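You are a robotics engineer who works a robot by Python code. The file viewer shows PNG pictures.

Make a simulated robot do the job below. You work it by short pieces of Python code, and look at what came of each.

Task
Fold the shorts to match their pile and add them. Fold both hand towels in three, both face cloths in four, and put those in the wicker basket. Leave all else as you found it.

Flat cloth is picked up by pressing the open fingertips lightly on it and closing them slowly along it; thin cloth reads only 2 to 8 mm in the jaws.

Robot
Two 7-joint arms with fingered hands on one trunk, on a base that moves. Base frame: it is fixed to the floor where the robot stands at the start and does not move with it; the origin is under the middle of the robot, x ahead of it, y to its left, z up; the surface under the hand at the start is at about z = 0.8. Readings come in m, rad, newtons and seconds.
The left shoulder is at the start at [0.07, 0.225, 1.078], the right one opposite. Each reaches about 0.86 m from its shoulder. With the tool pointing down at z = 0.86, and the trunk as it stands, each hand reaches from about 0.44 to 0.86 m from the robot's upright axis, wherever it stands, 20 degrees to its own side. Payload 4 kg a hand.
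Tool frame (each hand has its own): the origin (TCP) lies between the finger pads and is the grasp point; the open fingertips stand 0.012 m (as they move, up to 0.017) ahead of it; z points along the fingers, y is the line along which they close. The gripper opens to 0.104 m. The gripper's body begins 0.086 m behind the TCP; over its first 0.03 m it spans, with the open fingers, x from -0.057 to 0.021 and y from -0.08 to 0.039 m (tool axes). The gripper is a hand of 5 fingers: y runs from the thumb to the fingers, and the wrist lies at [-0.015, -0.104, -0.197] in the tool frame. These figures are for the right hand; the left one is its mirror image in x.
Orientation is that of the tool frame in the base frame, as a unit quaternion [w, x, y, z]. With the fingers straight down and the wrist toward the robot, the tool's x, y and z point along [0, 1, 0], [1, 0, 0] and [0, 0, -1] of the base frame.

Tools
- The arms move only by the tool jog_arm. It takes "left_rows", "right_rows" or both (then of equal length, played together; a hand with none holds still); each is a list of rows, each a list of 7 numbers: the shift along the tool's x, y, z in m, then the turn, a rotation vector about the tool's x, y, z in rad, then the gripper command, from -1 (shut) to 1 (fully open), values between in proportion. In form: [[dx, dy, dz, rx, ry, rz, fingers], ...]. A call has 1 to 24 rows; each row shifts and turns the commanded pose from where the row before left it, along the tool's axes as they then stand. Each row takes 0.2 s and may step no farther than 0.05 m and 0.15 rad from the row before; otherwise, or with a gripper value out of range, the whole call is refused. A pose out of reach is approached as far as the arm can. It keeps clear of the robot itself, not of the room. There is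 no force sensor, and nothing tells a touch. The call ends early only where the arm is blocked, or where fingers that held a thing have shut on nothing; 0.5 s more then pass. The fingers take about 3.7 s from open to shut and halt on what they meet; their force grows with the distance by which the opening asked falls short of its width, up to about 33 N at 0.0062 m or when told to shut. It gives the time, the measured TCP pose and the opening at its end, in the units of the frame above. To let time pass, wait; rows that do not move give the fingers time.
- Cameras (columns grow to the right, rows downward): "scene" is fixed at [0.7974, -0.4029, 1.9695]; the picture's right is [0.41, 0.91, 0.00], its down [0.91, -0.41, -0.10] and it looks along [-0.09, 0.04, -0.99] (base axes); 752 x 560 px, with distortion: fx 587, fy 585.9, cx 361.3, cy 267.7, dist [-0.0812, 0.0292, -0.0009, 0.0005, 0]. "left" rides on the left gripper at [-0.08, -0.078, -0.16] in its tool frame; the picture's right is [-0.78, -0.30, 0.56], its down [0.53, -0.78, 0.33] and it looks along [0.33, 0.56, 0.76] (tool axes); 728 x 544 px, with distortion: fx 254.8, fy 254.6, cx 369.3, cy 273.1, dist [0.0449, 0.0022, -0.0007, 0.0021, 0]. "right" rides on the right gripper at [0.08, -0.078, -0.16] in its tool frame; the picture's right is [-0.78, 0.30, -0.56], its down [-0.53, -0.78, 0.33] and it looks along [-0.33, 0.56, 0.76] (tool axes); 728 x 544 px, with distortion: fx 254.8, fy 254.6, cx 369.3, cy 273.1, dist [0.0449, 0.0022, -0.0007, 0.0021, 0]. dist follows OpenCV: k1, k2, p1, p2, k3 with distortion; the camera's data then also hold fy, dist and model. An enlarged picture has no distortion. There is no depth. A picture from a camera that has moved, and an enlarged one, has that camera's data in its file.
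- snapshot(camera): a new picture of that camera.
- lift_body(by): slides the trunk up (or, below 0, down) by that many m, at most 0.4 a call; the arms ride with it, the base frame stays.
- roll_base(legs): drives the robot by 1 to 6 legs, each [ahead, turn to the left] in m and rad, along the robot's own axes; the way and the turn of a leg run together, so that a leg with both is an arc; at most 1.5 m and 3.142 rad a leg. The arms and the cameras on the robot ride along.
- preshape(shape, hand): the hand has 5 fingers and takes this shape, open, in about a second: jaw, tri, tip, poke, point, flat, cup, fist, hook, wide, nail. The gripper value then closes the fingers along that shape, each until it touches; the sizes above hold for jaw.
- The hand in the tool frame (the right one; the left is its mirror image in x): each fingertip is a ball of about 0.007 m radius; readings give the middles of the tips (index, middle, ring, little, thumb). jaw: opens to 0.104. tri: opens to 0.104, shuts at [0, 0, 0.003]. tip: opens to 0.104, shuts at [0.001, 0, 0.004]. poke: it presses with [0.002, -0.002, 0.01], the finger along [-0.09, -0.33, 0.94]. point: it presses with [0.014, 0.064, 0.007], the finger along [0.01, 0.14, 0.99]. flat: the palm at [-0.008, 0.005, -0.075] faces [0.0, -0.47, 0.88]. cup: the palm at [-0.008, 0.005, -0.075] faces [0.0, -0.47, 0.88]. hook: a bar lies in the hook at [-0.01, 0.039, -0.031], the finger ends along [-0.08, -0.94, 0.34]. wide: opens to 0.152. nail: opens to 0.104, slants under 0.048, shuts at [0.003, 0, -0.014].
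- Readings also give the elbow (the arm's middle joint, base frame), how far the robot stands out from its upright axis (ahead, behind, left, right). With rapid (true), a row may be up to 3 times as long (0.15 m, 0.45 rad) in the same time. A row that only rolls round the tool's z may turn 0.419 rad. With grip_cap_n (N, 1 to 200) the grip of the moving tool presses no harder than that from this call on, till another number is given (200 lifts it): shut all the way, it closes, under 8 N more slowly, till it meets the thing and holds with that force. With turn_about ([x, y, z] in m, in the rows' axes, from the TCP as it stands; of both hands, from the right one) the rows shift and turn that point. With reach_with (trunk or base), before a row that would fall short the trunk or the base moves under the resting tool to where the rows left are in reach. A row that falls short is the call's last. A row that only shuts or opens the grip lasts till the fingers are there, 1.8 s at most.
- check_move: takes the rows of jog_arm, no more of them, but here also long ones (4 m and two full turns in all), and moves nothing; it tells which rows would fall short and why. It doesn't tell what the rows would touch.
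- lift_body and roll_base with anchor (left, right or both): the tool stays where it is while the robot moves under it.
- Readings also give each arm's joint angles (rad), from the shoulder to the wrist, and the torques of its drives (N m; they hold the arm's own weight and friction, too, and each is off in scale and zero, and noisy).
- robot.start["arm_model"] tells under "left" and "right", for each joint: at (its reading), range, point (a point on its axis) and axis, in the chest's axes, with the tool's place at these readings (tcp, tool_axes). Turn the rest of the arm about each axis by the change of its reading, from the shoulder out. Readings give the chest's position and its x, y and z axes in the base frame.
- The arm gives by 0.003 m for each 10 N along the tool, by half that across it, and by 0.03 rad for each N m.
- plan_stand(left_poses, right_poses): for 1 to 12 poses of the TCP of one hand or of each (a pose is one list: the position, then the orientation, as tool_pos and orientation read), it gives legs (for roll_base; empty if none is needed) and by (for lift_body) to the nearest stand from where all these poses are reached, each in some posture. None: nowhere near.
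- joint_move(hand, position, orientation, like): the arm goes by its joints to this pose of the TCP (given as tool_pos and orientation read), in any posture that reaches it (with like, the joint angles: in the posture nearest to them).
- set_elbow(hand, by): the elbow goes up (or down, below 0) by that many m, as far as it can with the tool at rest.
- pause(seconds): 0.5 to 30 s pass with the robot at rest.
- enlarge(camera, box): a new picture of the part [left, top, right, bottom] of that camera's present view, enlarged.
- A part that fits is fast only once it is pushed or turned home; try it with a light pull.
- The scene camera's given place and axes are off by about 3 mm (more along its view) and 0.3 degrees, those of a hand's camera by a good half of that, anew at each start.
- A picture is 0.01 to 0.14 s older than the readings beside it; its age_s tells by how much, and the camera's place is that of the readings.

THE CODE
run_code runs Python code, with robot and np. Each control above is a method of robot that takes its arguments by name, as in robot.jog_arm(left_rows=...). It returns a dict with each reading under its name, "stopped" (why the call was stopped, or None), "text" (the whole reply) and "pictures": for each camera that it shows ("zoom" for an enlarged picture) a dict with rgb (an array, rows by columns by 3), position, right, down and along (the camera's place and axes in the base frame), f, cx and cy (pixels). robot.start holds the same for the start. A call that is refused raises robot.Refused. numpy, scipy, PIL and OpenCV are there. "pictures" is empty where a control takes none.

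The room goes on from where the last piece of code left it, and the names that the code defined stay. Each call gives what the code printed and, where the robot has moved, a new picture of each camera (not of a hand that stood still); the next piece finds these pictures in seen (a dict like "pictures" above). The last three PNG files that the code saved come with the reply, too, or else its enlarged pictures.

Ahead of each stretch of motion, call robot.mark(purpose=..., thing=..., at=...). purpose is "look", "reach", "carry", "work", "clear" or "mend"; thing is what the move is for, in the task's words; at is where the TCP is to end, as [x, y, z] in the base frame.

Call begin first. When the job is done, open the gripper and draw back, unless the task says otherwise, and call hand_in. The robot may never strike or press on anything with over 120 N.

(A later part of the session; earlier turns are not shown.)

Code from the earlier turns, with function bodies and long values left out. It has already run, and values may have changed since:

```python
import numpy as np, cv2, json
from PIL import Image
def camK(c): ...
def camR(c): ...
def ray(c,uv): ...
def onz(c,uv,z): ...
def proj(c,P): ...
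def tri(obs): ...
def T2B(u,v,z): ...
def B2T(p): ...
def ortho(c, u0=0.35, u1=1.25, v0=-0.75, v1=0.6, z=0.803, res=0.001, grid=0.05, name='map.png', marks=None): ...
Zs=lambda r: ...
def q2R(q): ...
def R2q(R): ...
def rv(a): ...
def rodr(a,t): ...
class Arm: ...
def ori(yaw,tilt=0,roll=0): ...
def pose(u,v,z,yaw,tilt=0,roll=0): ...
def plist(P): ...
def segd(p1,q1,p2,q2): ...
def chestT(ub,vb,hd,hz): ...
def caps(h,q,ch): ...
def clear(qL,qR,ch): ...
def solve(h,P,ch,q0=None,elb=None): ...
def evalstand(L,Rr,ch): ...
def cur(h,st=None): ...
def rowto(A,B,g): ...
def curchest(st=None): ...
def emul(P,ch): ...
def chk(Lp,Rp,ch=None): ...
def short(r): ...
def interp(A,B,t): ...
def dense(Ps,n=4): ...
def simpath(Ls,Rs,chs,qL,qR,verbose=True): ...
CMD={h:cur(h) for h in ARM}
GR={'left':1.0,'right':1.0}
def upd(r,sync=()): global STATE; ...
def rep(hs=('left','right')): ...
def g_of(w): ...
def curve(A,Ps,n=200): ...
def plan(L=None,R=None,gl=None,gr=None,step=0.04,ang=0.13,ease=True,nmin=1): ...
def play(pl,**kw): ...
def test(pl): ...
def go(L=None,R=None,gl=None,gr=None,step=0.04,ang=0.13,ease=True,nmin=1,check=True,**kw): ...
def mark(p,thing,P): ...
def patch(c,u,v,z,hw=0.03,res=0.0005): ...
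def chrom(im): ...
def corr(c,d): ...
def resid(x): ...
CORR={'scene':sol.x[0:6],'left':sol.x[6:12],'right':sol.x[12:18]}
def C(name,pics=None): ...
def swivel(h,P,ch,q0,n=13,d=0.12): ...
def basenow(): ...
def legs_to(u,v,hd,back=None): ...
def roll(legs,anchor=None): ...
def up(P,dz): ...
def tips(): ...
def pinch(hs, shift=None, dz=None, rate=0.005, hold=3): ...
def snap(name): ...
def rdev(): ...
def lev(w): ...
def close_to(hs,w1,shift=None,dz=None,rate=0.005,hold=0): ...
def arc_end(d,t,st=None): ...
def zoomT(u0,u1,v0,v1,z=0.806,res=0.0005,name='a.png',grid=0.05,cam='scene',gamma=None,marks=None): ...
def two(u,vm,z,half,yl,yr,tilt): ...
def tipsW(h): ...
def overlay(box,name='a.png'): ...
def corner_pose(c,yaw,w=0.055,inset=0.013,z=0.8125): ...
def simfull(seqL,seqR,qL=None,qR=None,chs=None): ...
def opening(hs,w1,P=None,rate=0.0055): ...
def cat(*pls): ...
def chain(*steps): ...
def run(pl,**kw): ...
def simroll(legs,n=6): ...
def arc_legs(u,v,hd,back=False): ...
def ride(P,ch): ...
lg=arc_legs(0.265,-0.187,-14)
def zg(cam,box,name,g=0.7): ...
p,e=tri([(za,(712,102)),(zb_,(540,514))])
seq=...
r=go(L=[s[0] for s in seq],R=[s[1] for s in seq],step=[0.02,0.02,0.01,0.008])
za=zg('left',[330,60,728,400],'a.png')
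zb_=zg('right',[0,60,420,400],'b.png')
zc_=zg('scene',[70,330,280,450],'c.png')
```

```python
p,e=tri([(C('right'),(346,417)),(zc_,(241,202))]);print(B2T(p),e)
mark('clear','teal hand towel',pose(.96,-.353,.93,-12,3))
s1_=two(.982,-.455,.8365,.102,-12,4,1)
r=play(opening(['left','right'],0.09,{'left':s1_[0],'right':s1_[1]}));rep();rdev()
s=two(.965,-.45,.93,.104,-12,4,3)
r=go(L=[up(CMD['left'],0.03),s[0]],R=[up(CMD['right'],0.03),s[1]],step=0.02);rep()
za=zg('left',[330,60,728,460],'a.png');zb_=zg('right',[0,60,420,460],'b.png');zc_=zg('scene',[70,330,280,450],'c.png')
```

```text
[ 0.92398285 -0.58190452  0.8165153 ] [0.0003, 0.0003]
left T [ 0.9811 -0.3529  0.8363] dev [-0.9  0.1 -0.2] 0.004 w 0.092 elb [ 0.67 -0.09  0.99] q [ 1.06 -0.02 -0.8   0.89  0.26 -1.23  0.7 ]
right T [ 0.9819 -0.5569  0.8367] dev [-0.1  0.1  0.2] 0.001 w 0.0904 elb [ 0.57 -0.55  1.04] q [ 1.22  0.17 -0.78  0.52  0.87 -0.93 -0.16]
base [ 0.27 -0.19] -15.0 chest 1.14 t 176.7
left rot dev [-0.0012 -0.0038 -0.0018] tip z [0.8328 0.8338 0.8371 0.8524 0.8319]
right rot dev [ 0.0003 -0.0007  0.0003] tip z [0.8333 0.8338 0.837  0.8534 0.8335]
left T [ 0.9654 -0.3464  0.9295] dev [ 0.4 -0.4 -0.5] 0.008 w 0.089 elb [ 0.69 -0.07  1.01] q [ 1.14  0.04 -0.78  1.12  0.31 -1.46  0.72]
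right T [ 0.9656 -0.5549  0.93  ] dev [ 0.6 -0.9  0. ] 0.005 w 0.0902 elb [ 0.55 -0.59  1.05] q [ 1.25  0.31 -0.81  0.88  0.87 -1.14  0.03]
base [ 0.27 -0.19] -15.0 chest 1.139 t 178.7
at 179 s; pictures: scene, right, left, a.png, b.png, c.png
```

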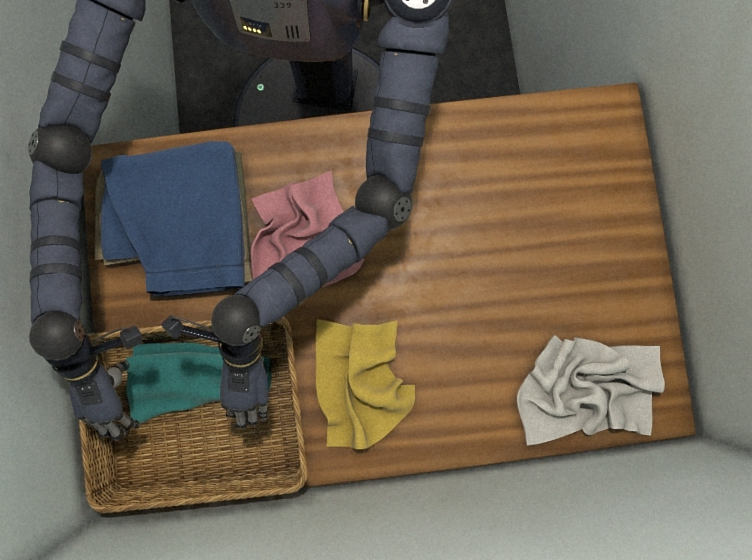

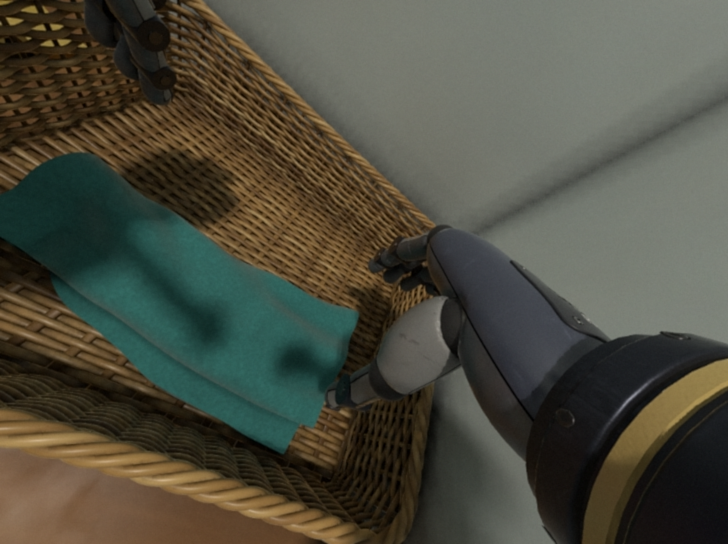

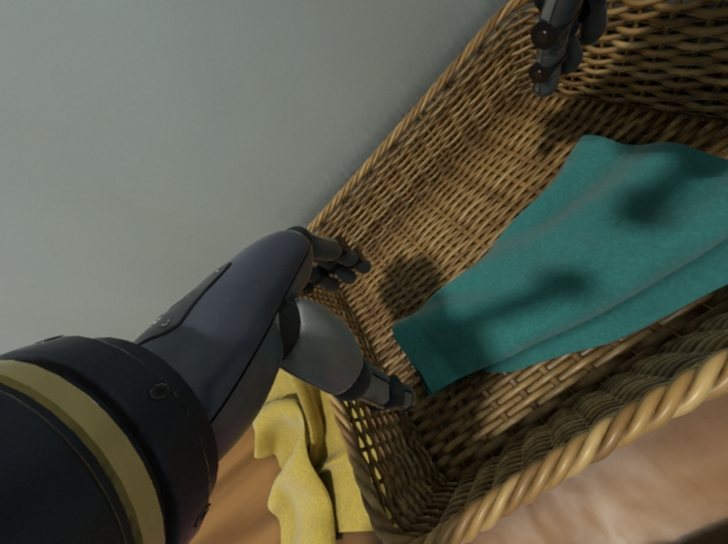

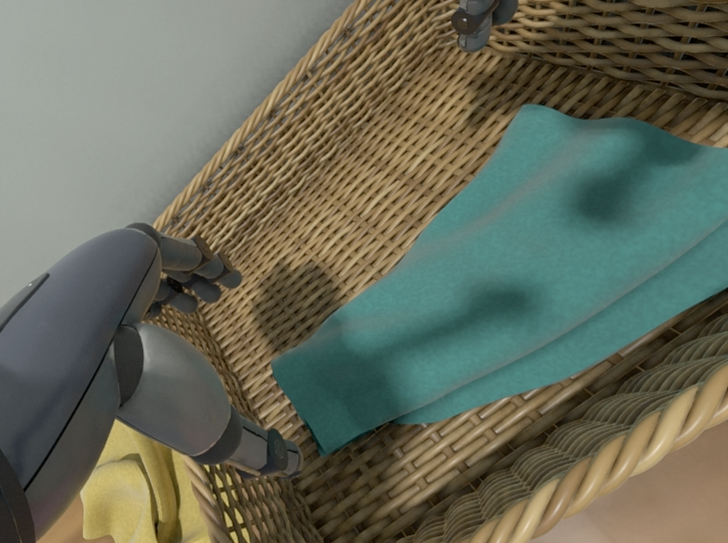

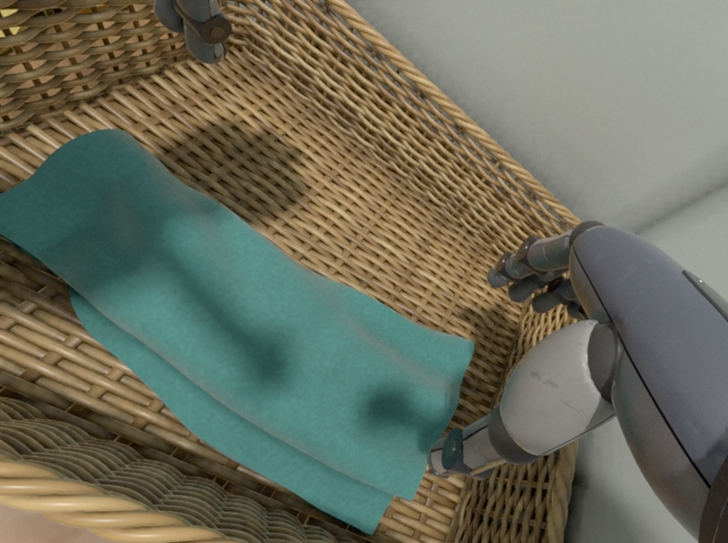

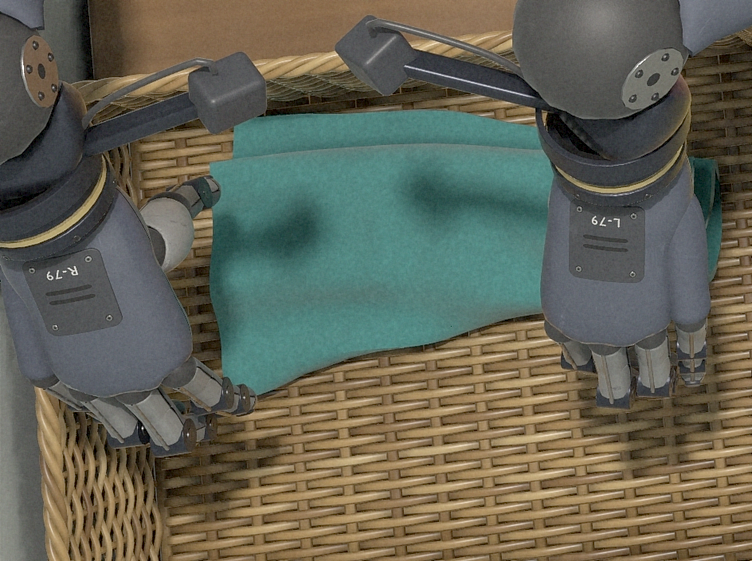

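```python
za=zg('left',[370,250,510,410],'a.png',0.55);zb_=zg('right',[0,130,180,290],'b.png',0.55)
ortho(C('left'),0.85,1.10,-0.66,-0.26,z=0.83,res=0.0005,name='c.png');
```

```text
at 179 s; pictures: a.png, b.png, c.png
```

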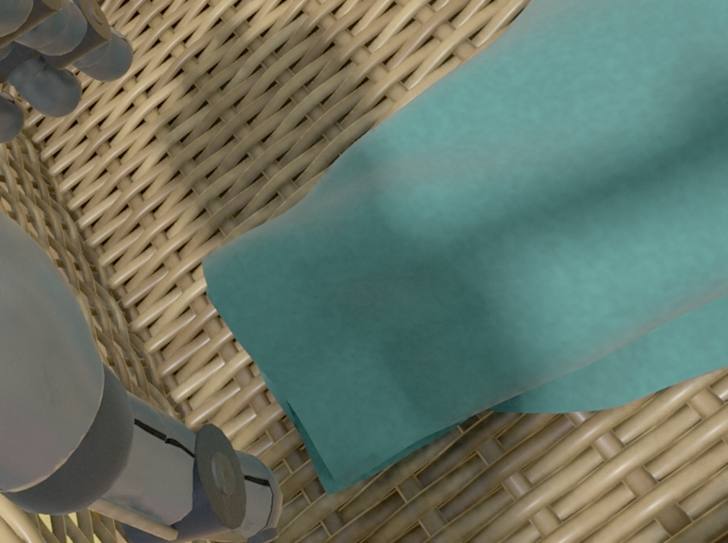

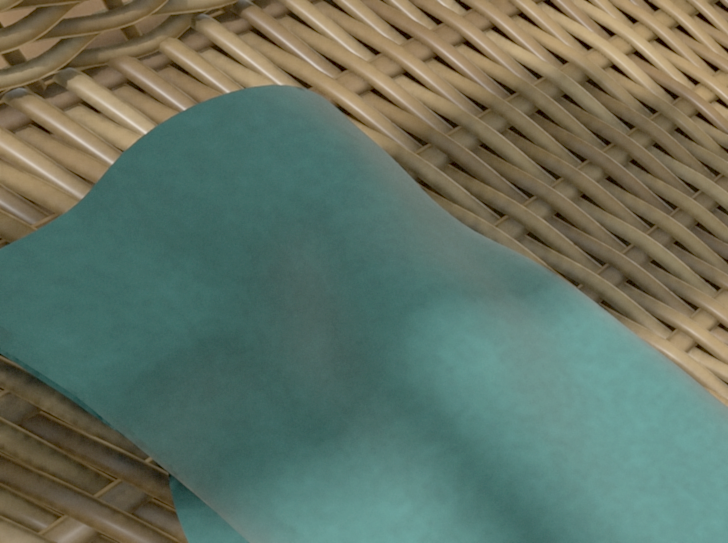

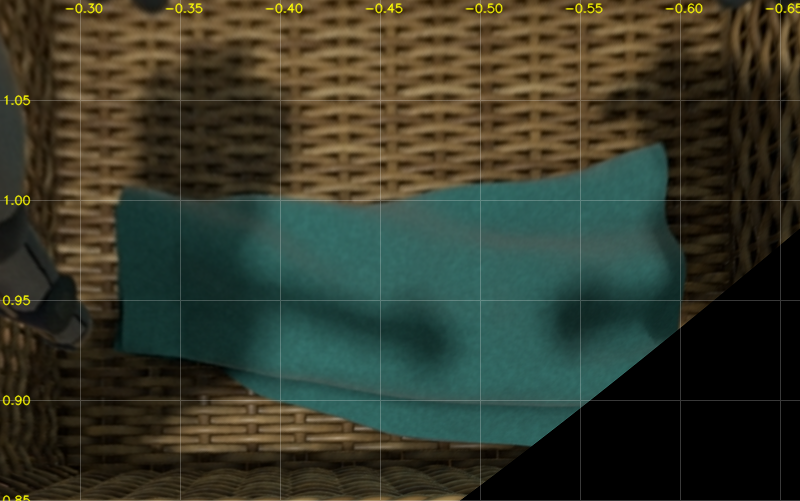

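```python
cl,cr=C('left'),C('right')
for n,o in dict(hairR=[(cr,(316,428)),(zc_,(210,162))],botR=[(cr,(284,453)),(zc_,(235,126))],hairL=[(cl,(430,395)),(zc_,(716,158))],topFR=[(cr,(358,311)),(cl,(586,134))]).items():
    p,e=tri(o);print(n,B2T(p).round(4),e)
ortho(zc_,0.84,1.08,-0.66,-0.26,z=0.83,res=0.0004,grid=0.02,name='a.png');
zr=corr(robot.enlarge(camera='right',box=[0,150,380,470])['pictures']['zoom'],CORR['right']);zr['rgb']=np.clip((zr['rgb']/255.)**0.6*255,0,255).astype(np.uint8)
ortho(zr,0.84,1.08,-0.66,-0.26,z=0.83,res=0.0004,grid=0.02,name='b.png');
```

```text
hairR [ 0.8987 -0.5779  0.8686] [0.0014, 0.0014]
botR [ 0.8808 -0.7732  0.3275] [0.0009, 0.0009]
hairL [ 0.9277 -0.3139  0.8172] [0.0001, 0.0001]
topFR [ 1.0218 -0.5849  0.8401] [0.001, 0.001]
at 179 s; pictures: a.png, b.png
```

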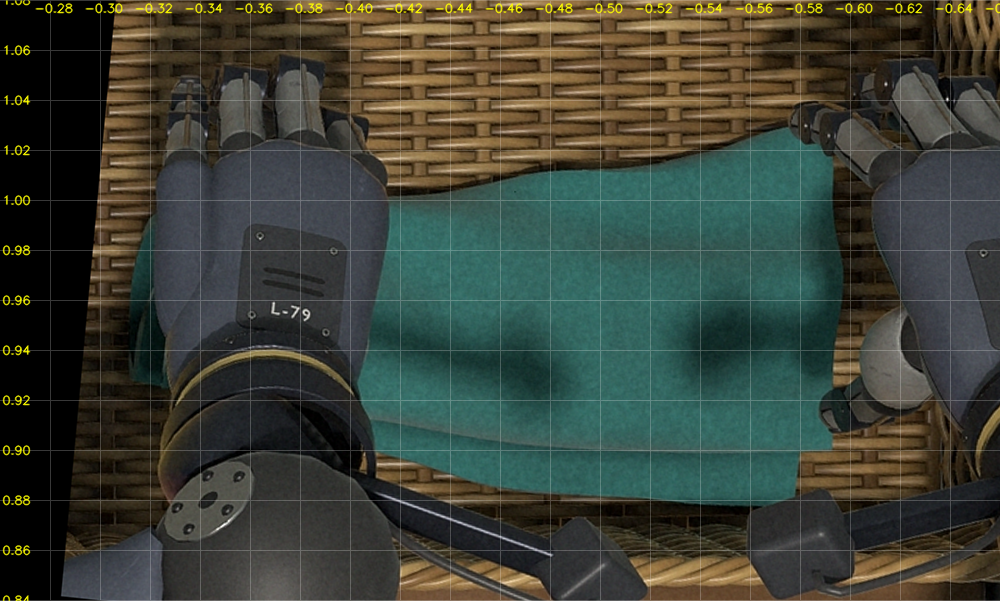

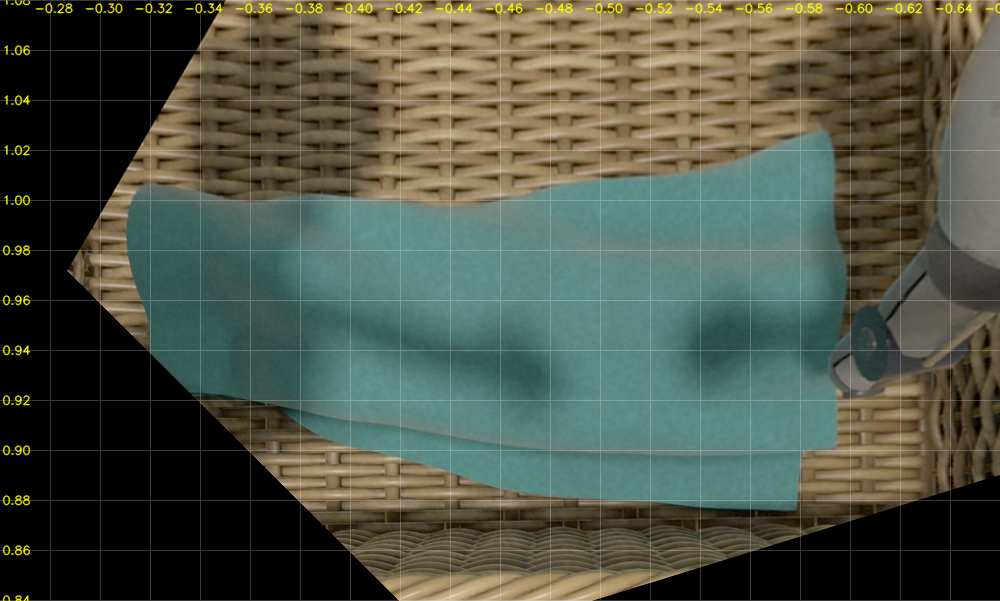

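```python
def tippose(u,v,zc,yaw,tilt,loc=(0,-0.0145,0.003),roll=0):
    R=ori(yaw,tilt,roll); return (T2B(u,v,zc)-R@np.array(loc),R)
mark('mend','teal hand towel',pose(1.09,-.36,.85,-12,28))
L0=tippose(.978,-.357,.836,-12,14);R0=tippose(.972,-.555,.835,4,14)
L1=tippose(1.088,-.36,.836,-14,30);R1=tippose(1.062,-.555,.835,2,32)
L2=tippose(1.04,-.36,.831,-14,22);R2=tippose(1.0,-.555,.831,2,18)
L3=tippose(.915,-.36,.831,-12,5);R3=tippose(.915,-.555,.831,4,5)
print(short(chk([L0,L1,L2,L3],[R0,R1,R2,R3])));simfull([L0,L1,L2,L3],[R0,R1,R2,R3])
r=go(L=[up(L0,0.03),L0],R=[up(R0,0.03),R0],gl=[g_of(0.03),g_of(0.015)],gr=[g_of(0.03),g_of(0.015)],step=[0.006,0.007]);rep();rdev()
```

```text
right: row 2 (row 2: the arm is stretched; short by 0.011 m and 0.035 rad; another posture of the arm reaches the last pose; with reach_with the robot looks 
0 err 0.0 arm/wall/body [0.02 0.05 0.25] eL [ 0.69 -0.07  1.01] eR [ 0.55 -0.59  1.05] [ 1.1  0.  -0.8  1.1  0.3 -1.5  0.7] [ 1.2  0.3 -0.8  0.9  0.9 -1.1  0. ]
1 err 0.0 arm/wall/body [0.02 0.05 0.23] eL [ 0.67 -0.06  0.97] eR [ 0.53 -0.59  0.99] [ 1.   0.  -0.9  1.1  0.1 -1.1  0.9] [ 1.   0.3 -0.8  0.9  0.8 -0.8  0. ]
2 err 0.02 arm/wall/body [0.02 0.07 0.23] eL [ 0.68 -0.12  1.02] eR [ 0.58 -0.51  1.03] [ 1.1 -0.1 -0.9  0.4 -0.2 -0.5  1.1] [ 1.2  0.  -0.8  0.2  1.6 -0.3 -0.9]
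3 err 0.0 arm/wall/body [0.02 0.05 0.23] eL [ 0.67 -0.08  0.99] eR [ 0.54 -0.59  1.03] [ 1.1 -0.  -0.9  0.8  0.  -0.8  0.9] [ 1.2  0.3 -1.2  0.7  1.  -0.5  0.1]
4 err 0.0 arm/wall/body [ 0.01 -0.    0.22] eL [ 0.66 -0.06  0.95] eR [ 0.51 -0.64  1.03] [ 0.9  0.  -0.9  1.2  0.2 -1.4  0.8] [ 1.2  0.5 -1.2  1.1  1.  -0.8  0.3]
left T [ 0.991  -0.3597  0.8418] dev [-0.   0.1 -0.6] 0.004 w 0.0143 elb [ 0.66 -0.07  0.97] q [ 0.98  0.04 -0.86  1.05  0.08 -1.12  0.85]
right T [ 0.9855 -0.554   0.8412] dev [ 0.2  0.1 -0.2] 0.002 w 0.014 elb [ 0.53 -0.58  0.99] q [ 1.05  0.31 -0.78  0.87  0.81 -0.77 -0.01]
base [ 0.27 -0.19] -15.0 chest 1.139 t 182.5
left rot dev [0.0036 0.0001 0.0019] tip z [0.8414 0.8418 0.8449 0.8563 0.8387]
right rot dev [ 0.0013 -0.0011 -0.0008] tip z [0.8402 0.841  0.8439 0.8568 0.8361]
at 183 s; pictures: scene, right, left
```

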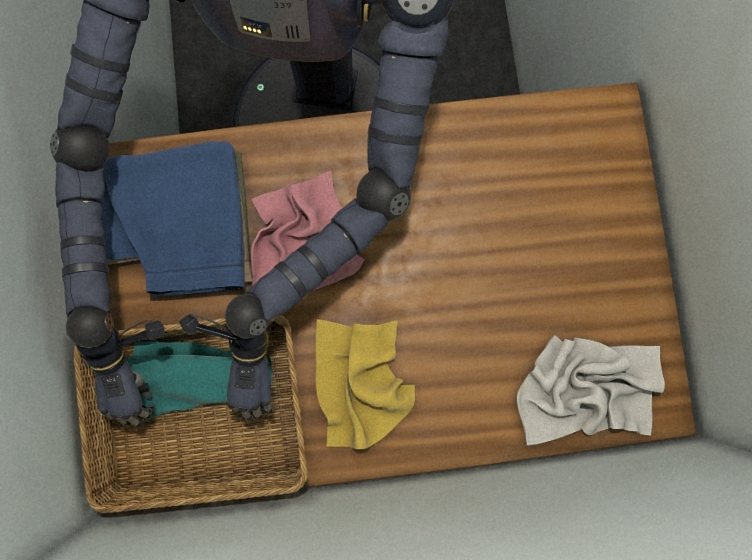

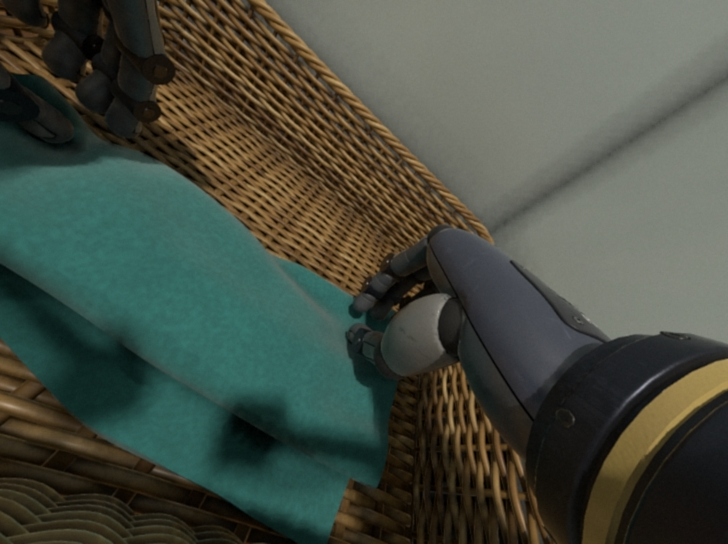

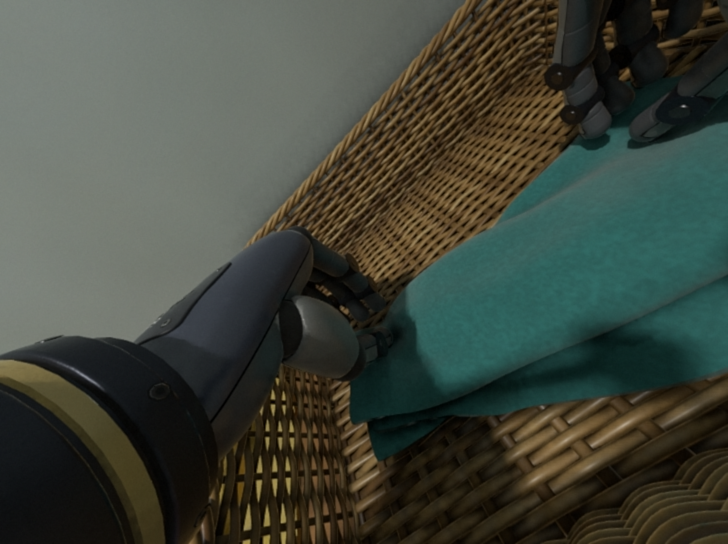

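```python
def press(hs,target=0.0015,step=0.003,maxn=4):
    for k in range(maxn):
        todo={h:cur(h)[0][2]-CMD[h][0][2] for h in hs}
        todo={h:d for h,d in todo.items() if d<target-0.0003}
        if not todo:break
        play({h:[(up(CMD[h],-(step if d<0.0005 else 1.3*(target-d)+0.0003)),GR[h])] for h,d in todo.items()})
    return {h:round(cur(h)[0][2]-CMD[h][0][2],4) for h in hs}
print(press(['left','right']));rdev()
dL=CMD['left'][0][2]-L0[0][2];dR=CMD['right'][0][2]-R0[0][2];print(dL,dR)
L1=tippose(1.085,-.36,.836+dL-0.001,-14,30);R1=tippose(1.045,-.552,.835+dR,0,30)
def tipline(a,b,n=5): return [tippose(*(np.array(a)+(np.array(b)-np.array(a))*(i+1)/n)) for i in range(n)]
r=go(L=tipline((.978,-.357,.836+dL,-12,14),(1.085,-.36,.835+dL,-14,30)),R=tipline((.972,-.555,.835+dR,4,14),(1.045,-.552,.834+dR,0,30)),step=0.012);rep();rdev()
zc_=zg('scene',[70,330,280,480],'c.png')
```

```text
{'left': np.float64(0.0017), 'right': np.float64(0.0012)}
left rot dev [0.0036 0.0001 0.0019] tip z [0.8389 0.8381 0.8424 0.8549 0.8321]
right rot dev [-0.0002 -0.0026  0.0018] tip z [0.8317 0.8319 0.835  0.848  0.8258]
-0.005112066745170951 -0.010494381064530045
left T [ 1.0944 -0.3632  0.8411] dev [-1.4 -0.5  1.4] 0.004 w 0.0159 elb [ 0.67 -0.12  1.02] q [ 1.16 -0.1  -1.    0.41 -0.13 -0.5   1.13]
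right T [ 1.0557 -0.5522  0.8338] dev [-0.4 -0.2  0.4] 0.003 w 0.0159 elb [ 0.57 -0.52  1.01] q [ 1.13  0.09 -0.71  0.38  1.05 -0.27 -0.41]
base [ 0.27 -0.19] -15.0 chest 1.14 t 188.2
left rot dev [ 0.0031 -0.003  -0.0008] tip z [0.8453 0.8443 0.8482 0.86   0.8307]
right rot dev [-0.0012 -0.0023 -0.0022] tip z [0.8376 0.8382 0.8405 0.8529 0.8232]
at 188 s; pictures: scene, right, left, c.png
```

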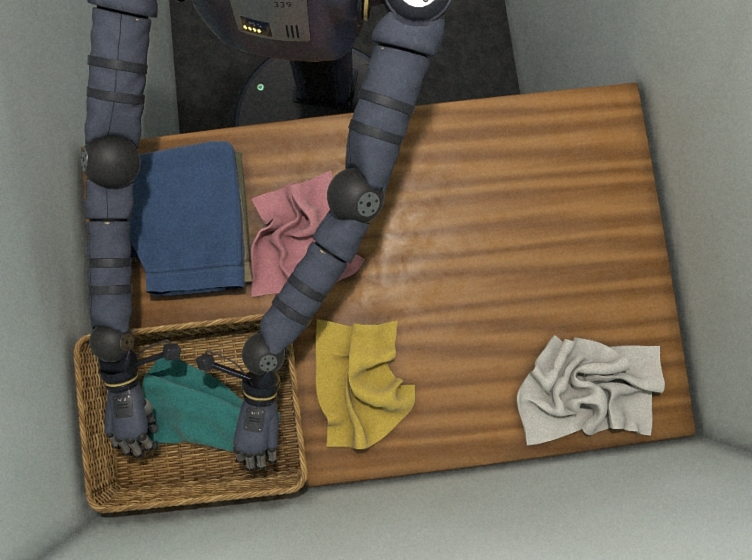

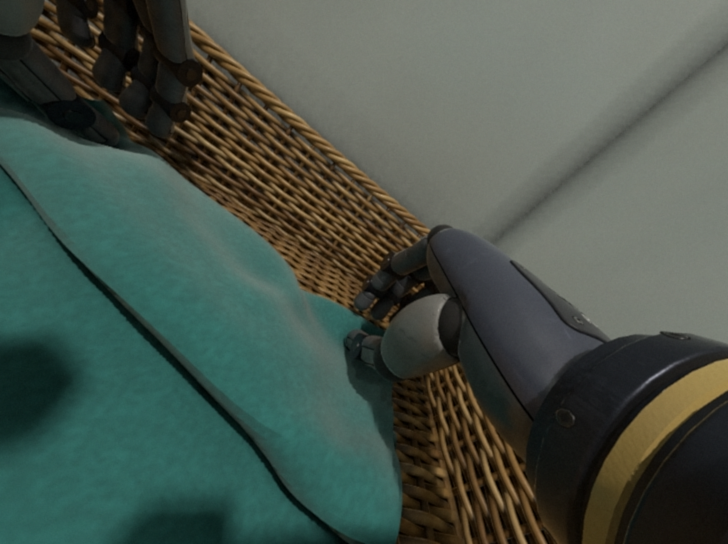

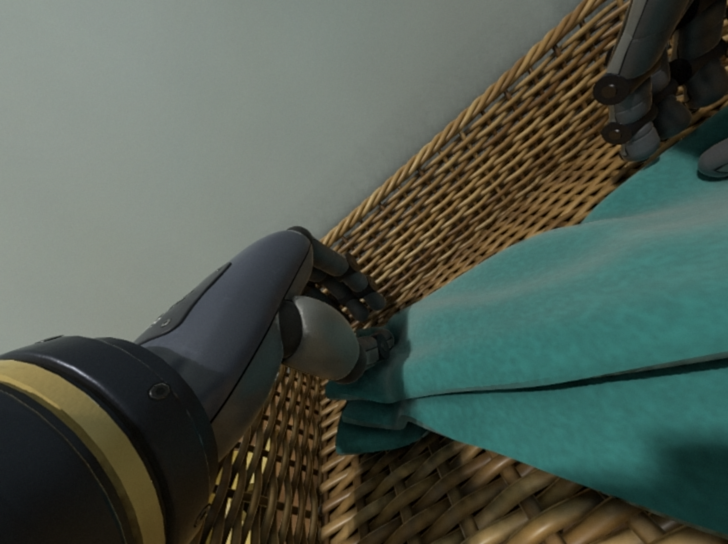

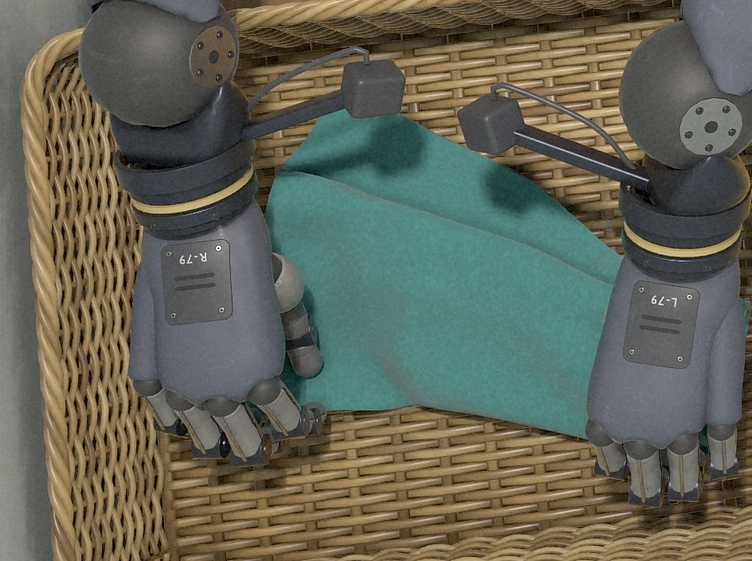

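```python
za=zg('left',[300,340,470,490],'a.png',0.5)
zl=corr(robot.enlarge(camera='left',box=[300,200,728,544])['pictures']['zoom'],CORR['left']);zl['rgb']=np.clip((zl['rgb']/255.)**0.55*255,0,255).astype(np.uint8)
ortho(zl,0.88,1.15,-0.62,-0.27,z=0.816,res=0.0004,grid=0.02,name='b.png')
ortho(zc_,0.86,1.16,-0.66,-0.26,z=0.816,res=0.0005,grid=0.02,name='c.png');
```

```text
at 188 s; pictures: a.png, b.png, c.png
```

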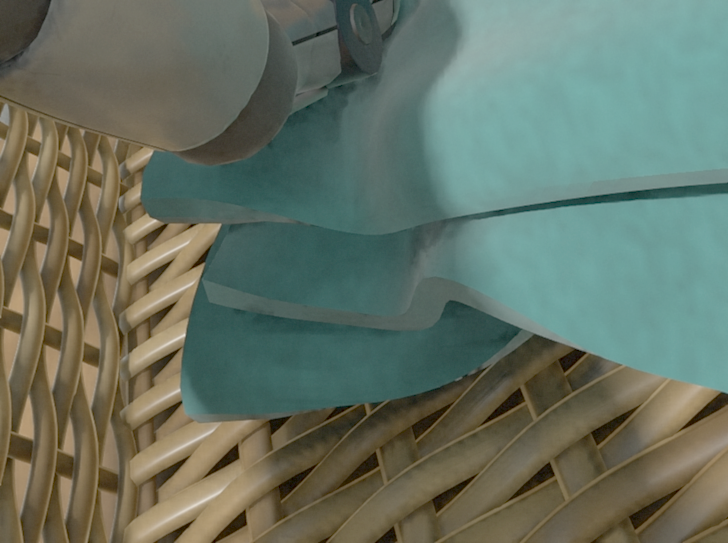

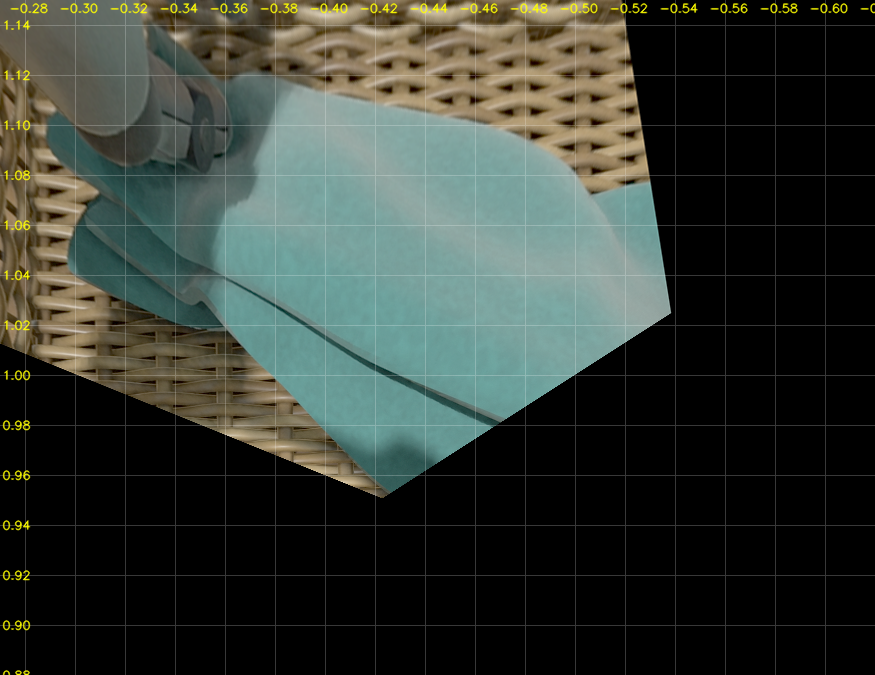

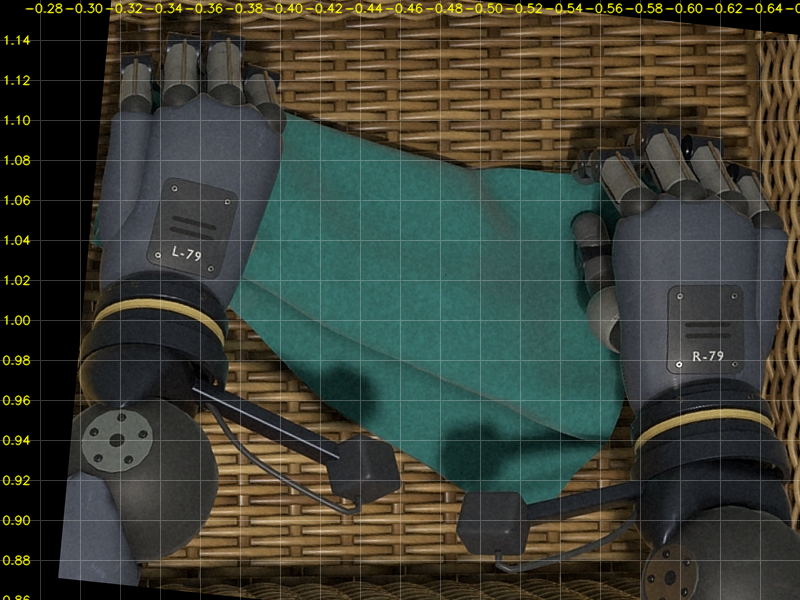

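```python
mark('mend','teal hand towel',pose(.93,-.49,.825,65))
Lw=[up(CMD['left'],0.04),pose(1.0,-.30,.98,-12,20),pose(.88,-.02,.97,-15,10)]
Rw=[up(CMD['right'],0.04),pose(.99,-.53,.92,15,15),pose(.945,-.495,.885,45,4)]
simfull(Lw,Rw)
r=go(L=Lw,R=Rw,gl=[-0.7,-0.3,g_of(.055)],gr=[-0.7,-0.3,g_of(.05)],step=[0.02,0.035,0.035]);rep()
zoomT(0.86,1.14,-0.66,-0.28,z=0.816,res=0.0005,grid=0.02,gamma=0.7,name='a.png')
zoomT(0.86,1.04,-0.62,-0.38,z=0.816,res=0.0004,grid=0.02,gamma=0.7,name='b.png',cam='right');
```

```text
0 err 0.0 arm/wall/body [0.02 0.08 0.23] eL [ 0.68 -0.11  1.02] eR [ 0.56 -0.53  1.01] [ 1.2 -0.1 -1.   0.4 -0.1 -0.5  1.1] [ 1.1  0.1 -0.7  0.4  1.  -0.3 -0.3]
1 err 0.0 arm/wall/body [0.02 0.08 0.24] eL [ 0.69 -0.09  1.02] eR [ 0.56 -0.55  1.01] [ 1.2 -0.  -1.   0.6 -0.  -0.6  1. ] [ 1.1  0.2 -0.7  0.6  0.8 -0.4 -0.1]
2 err 0.0 arm/wall/body [0.04 0.05 0.26] eL [0.7  0.   1.01] eR [ 0.54 -0.59  1.03] [ 1.1  0.3 -0.9  1.4  0.3 -1.3  0.8] [ 1.2  0.3 -0.8  0.9  1.  -0.9 -0.2]
3 err 0.0 arm/wall/body [0.17 0.05 0.29] eL [0.58 0.26 1.03] eR [ 0.56 -0.57  1.05] [ 0.7  1.1 -0.5  2.1  0.9 -1.3  0.7] [ 1.2  0.2 -0.8  0.7  1.3 -1.2 -0.9]
left T [ 0.8798 -0.0201  0.9694] dev [-0.2 -0.1 -0.6] 0.003 w 0.0538 elb [0.58 0.27 1.07] q [ 0.88  1.22 -0.74  2.08  0.89 -1.22  0.78]
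right T [ 0.9461 -0.4952  0.8849] dev [ 1.1 -0.2 -0.1] 0.004 w 0.0492 elb [ 0.56 -0.56  1.05] q [ 1.25  0.22 -0.77  0.61  1.34 -1.21 -0.9 ]
base [ 0.27 -0.19] -15.0 chest 1.139 t 192.1
at 192 s; pictures: scene, right, left, a.png, b.png
```

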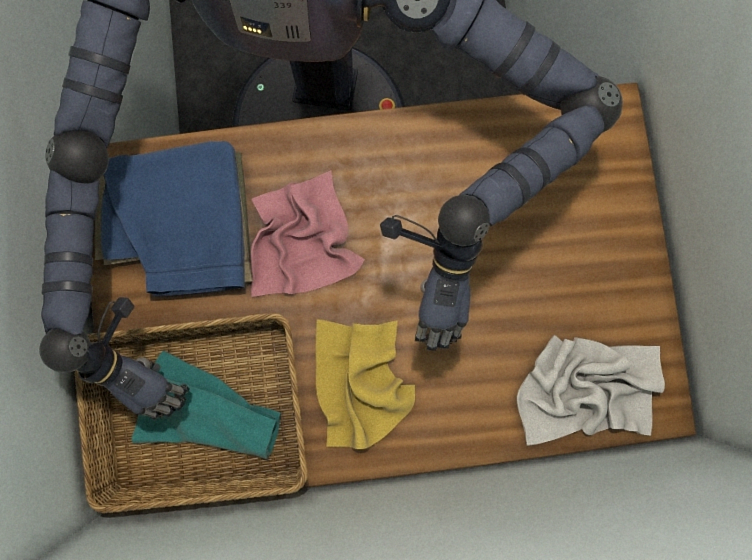

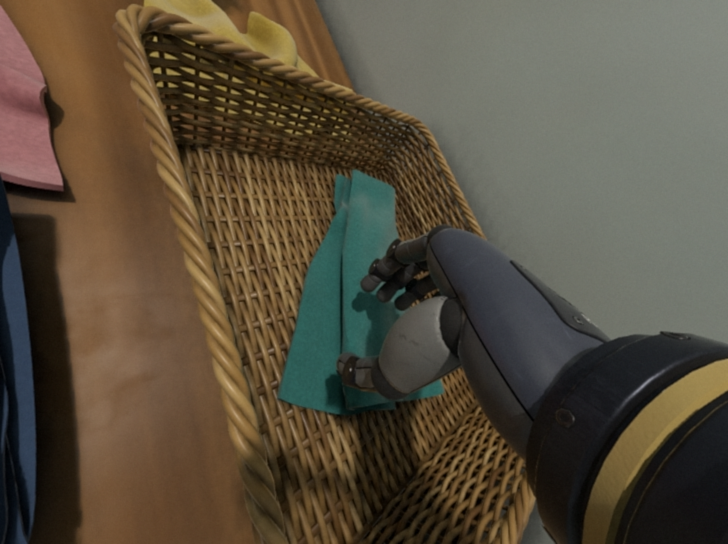

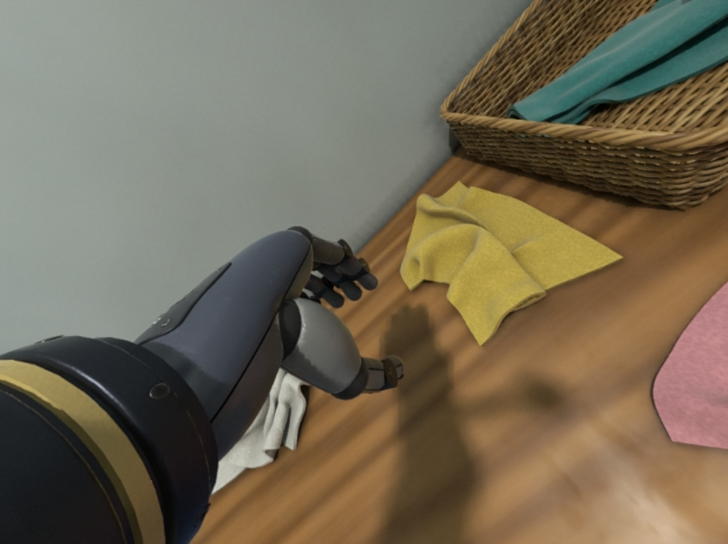

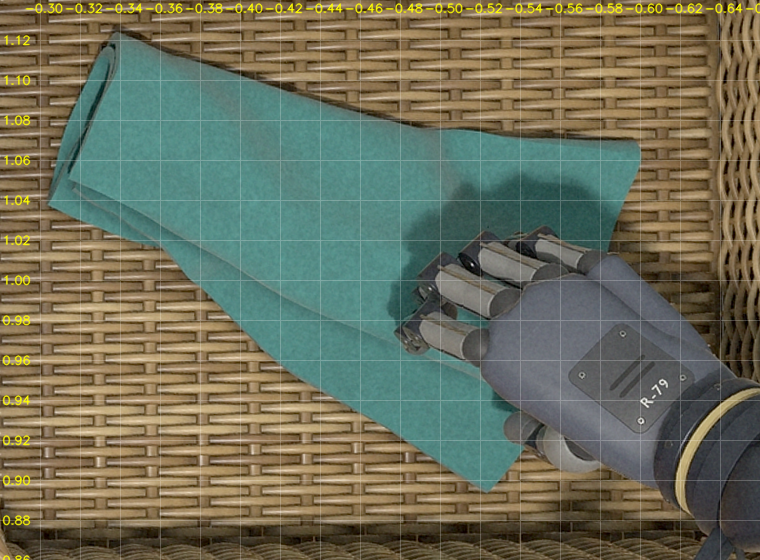

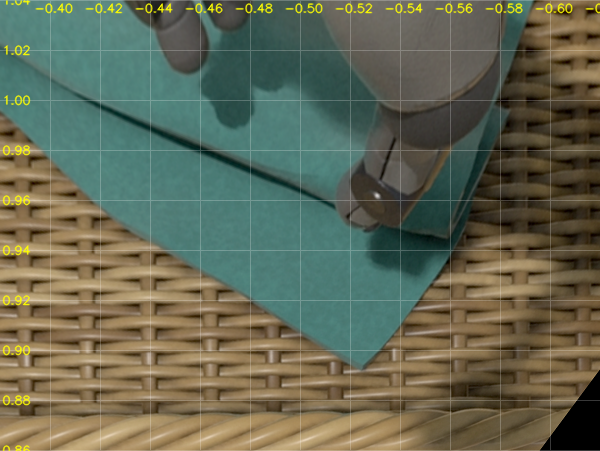

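```python
g=pose(0.926,-0.492,0.8225,57,lev(0.05),-6)
r=go(R=[up(g,0.02),g],gr=g_of(0.05),step=[0.02,0.007]);print(press(['right'],0.002));rep(['right']);rdev()
r=close_to(['right'],0.0,shift={'right':0.3},hold=3);rep(['right']);tips()
r=go(R=[pose(.932,-.485,.90,52,10)],step=0.015);rep(['right'])
```

```text
{'right': np.float64(0.002)}
right T [ 0.9268 -0.4917  0.8237] dev [0.8 0.3 2. ] 0.006 w 0.0497 elb [ 0.55 -0.56  1.02] q [ 1.14  0.23 -0.78  0.67  1.34 -1.18 -1.13]
base [ 0.27 -0.19] -15.0 chest 1.139 t 194.6
left rot dev [ 0.0008 -0.0027 -0.0026] tip z [0.9716 0.9718 0.9756 0.9878 0.9611]
right rot dev [-0.0012 -0.0042  0.0043] tip z [0.8198 0.8218 0.8274 0.8421 0.8195]
right T [ 0.9296 -0.4863  0.8232] dev [0.2 0.4 1.5] 0.005 w 0.0051 elb [ 0.55 -0.56  1.02] q [ 1.14  0.22 -0.76  0.65  1.36 -1.18 -1.18]
base [ 0.27 -0.19] -15.0 chest 1.139 t 197.6
left [[-0.0061, 0.0342, 0.0042], [0.0104, 0.0334, 0.0038], [0.0275, 0.0348, 0.0001], [0.0002, -0.0354, 0.0026]] [7.8, 5.38, 8.19, 1.34, -0.3, 0.49, -0.03]
right [[0.0059, 0.0132, 0.0051], [-0.0112, 0.0074, 0.0031], [-0.0286, 0.0063, 0.0009], [0.0025, 0.0001, -0.0008]] [13.26, 1.02, 1.45, 5.57, 0.12, 0.39, -0.05]
right T [ 0.9324 -0.4846  0.9001] dev [0.4 0.4 0.1] 0.008 w 0.0007 elb [ 0.55 -0.58  1.04] q [ 1.22  0.26 -0.73  0.7   1.45 -1.26 -1.  ]
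base [ 0.27 -0.19] -15.0 chest 1.139 t 199.7
at 200 s; pictures: scene, right
```

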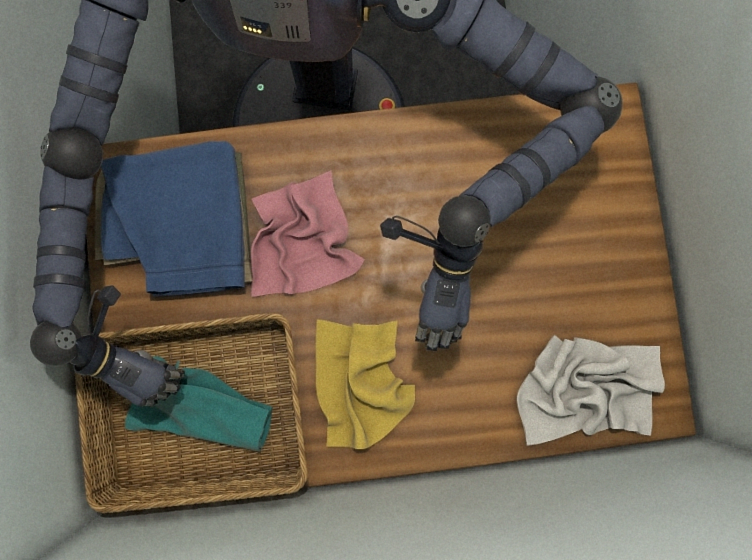

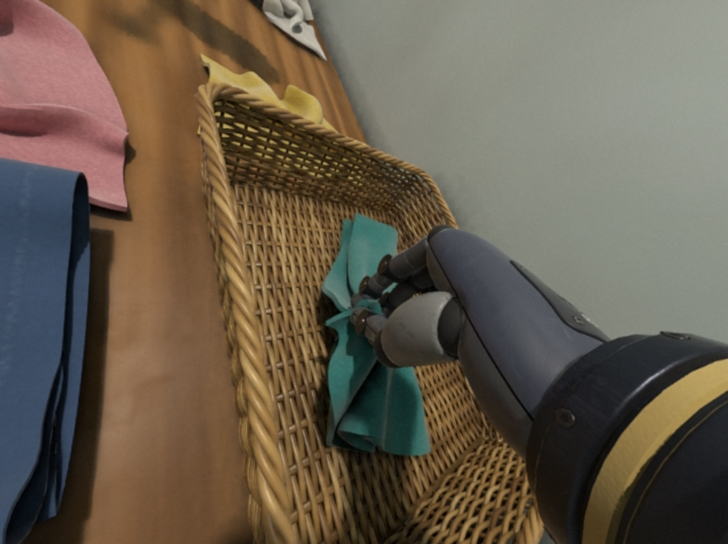

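```python
Rw=[pose(.965,-.44,1.05,42,16),pose(.965,-.39,1.22,32,28),pose(.93,-.36,1.41,25,45)]
Lw=[CMD['left'],pose(.89,-.02,.97,-15,10),pose(.90,-.03,.97,-15,10)]
print(short(chk(Lw,Rw)));simfull(Lw,Rw)
r=go(R=Rw,step=0.03);rep(['right'])
```

```text
every row is in reach
left fingertips at the last pose, as n
0 err 0.0 arm/wall/body [0.34 0.05 0.29] eL [0.58 0.28 1.07] eR [ 0.55 -0.58  1.04] [ 0.9  1.2 -0.7  2.1  0.9 -1.2  0.8] [ 1.2  0.3 -0.7  0.8  1.4 -1.3 -1. ]
1 err 0.0 arm/wall/body [0.34 0.06 0.29] eL [0.58 0.28 1.07] eR [ 0.57 -0.57  1.09] [ 0.9  1.2 -0.7  2.1  0.9 -1.2  0.8] [ 1.4  0.2 -0.7  0.9  1.4 -1.2 -0.6]
2 err 0.0 arm/wall/body [0.34 0.07 0.3 ] eL [0.58 0.27 1.07] eR [ 0.58 -0.56  1.15] [ 0.9  1.2 -0.7  2.1  0.9 -1.2  0.8] [ 1.6  0.2 -0.7  1.   1.2 -1.2 -0.2]
3 err 0.0 arm/wall/body [0.34 0.08 0.28] eL [0.59 0.26 1.06] eR [ 0.57 -0.55  1.23] [ 0.9  1.1 -0.8  2.   0.9 -1.2  0.8] [ 1.8  0.2 -0.7  1.   1.1 -1.1  0.1]
right T [ 0.9312 -0.3598  1.4096] dev [ 1.2  0.2 -0.4] 0.006 w 0.0002 elb [ 0.57 -0.55  1.23] q [ 1.81  0.16 -0.65  1.02  1.09 -1.08  0.06]
base [ 0.27 -0.19] -15.0 chest 1.139 t 204.3
at 204 s; pictures: scene, right
```

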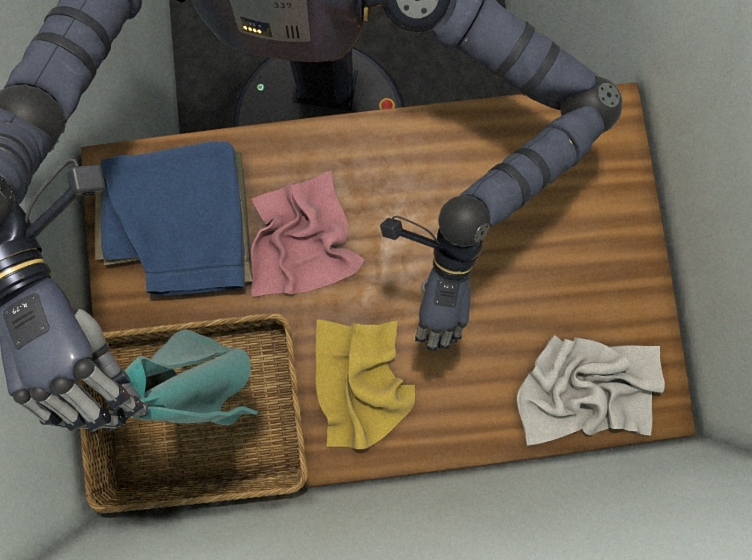

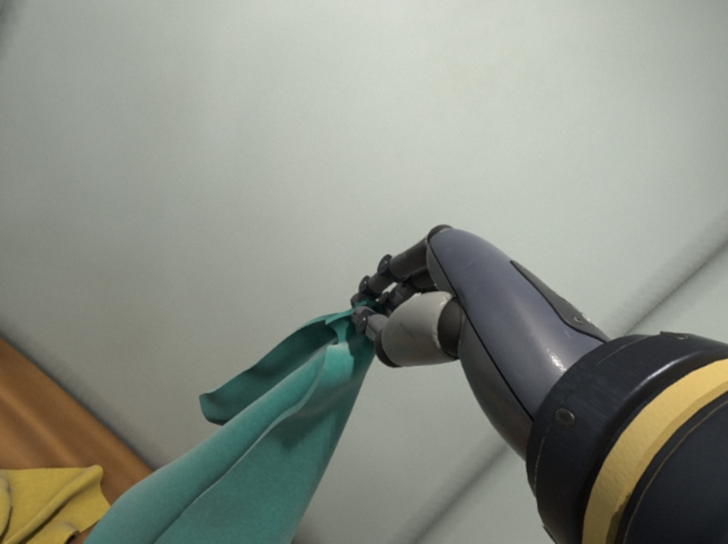

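```python
zs=zg('scene',[110,320,280,440],'a.png');zr=zg('right',[150,280,400,500],'b.png',0.6)
```

```text
at 209 s; pictures: a.png, b.png
```

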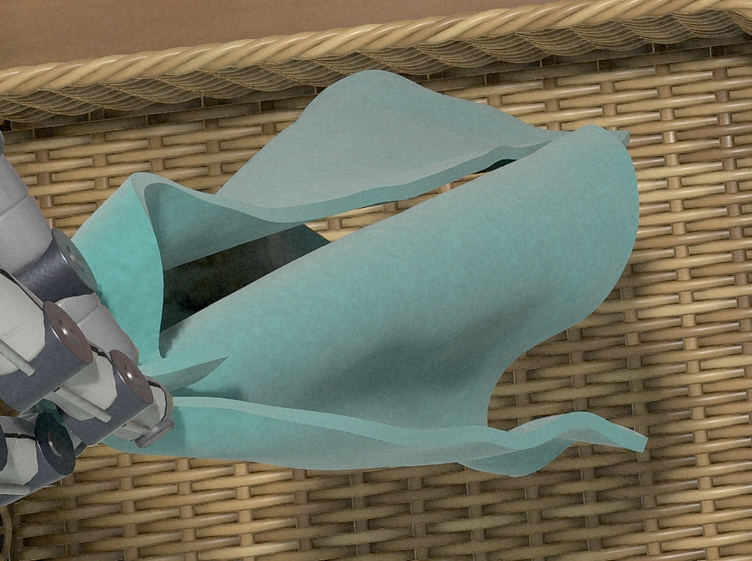

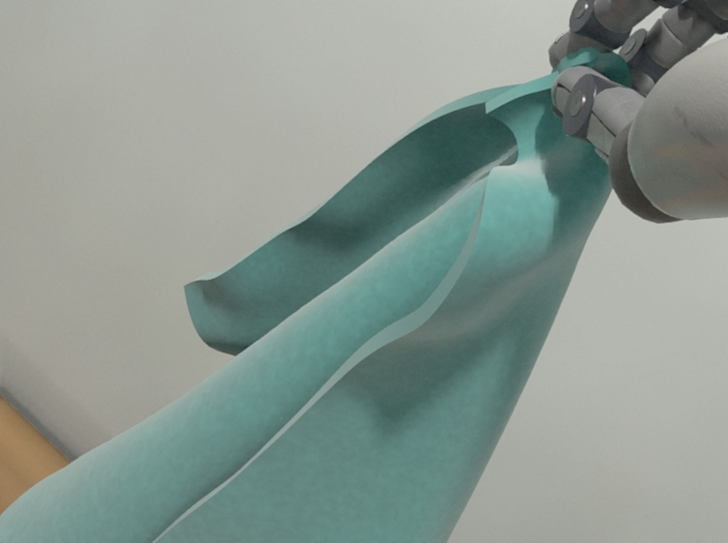

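```python
p,e=tri([(zs,(645,444)),(zr,(184,286))]);print('corner',B2T(p).round(4),e,np.linalg.norm(p-cur('right')[0]))
Pc=p
def match(c1,uv1,c2,poly):
    poly=np.array(poly,float);best=None
    for a,b in zip(poly[:-1],poly[1:]):
        for t in np.linspace(0,1,30):
            p,e=tri([(c1,uv1),(c2,a+(b-a)*t)])
            if best is None or e[0]<best[1]:best=(p,e[0])
    return B2T(best[0]).round(4),best[1]
short_edge=[(184,286),(215,277),(290,228),(315,211),(420,122),(470,97)]
for uv in[(585,418),(510,438),(400,432),(300,412)]: print('short',match(zs,uv,zr,short_edge))
long_edge=[(184,286),(190,318),(205,343),(237,355)]
for uv in[(560,448),(520,476)]: print('long',match(zs,uv,zr,long_edge))
```

```text
corner [ 0.9878 -0.2755  1.2125] [0.0024, 0.0024] 0.22167366514286618
short (array([ 0.9758, -0.288 ,  1.2436]), 0.0)
short (array([ 0.9741, -0.3003,  1.2816]), 0.0)
short (array([ 0.9624, -0.3136,  1.3379]), 0.0001)
short (array([ 0.9507, -0.3257,  1.3747]), 0.0001)
long (array([ 0.9893, -0.3053,  1.1997]), 0.0001)
long (array([ 0.9939, -0.3136,  1.2004]), 0.0046)
at 209 s; pictures: none, as the robot has not moved
```

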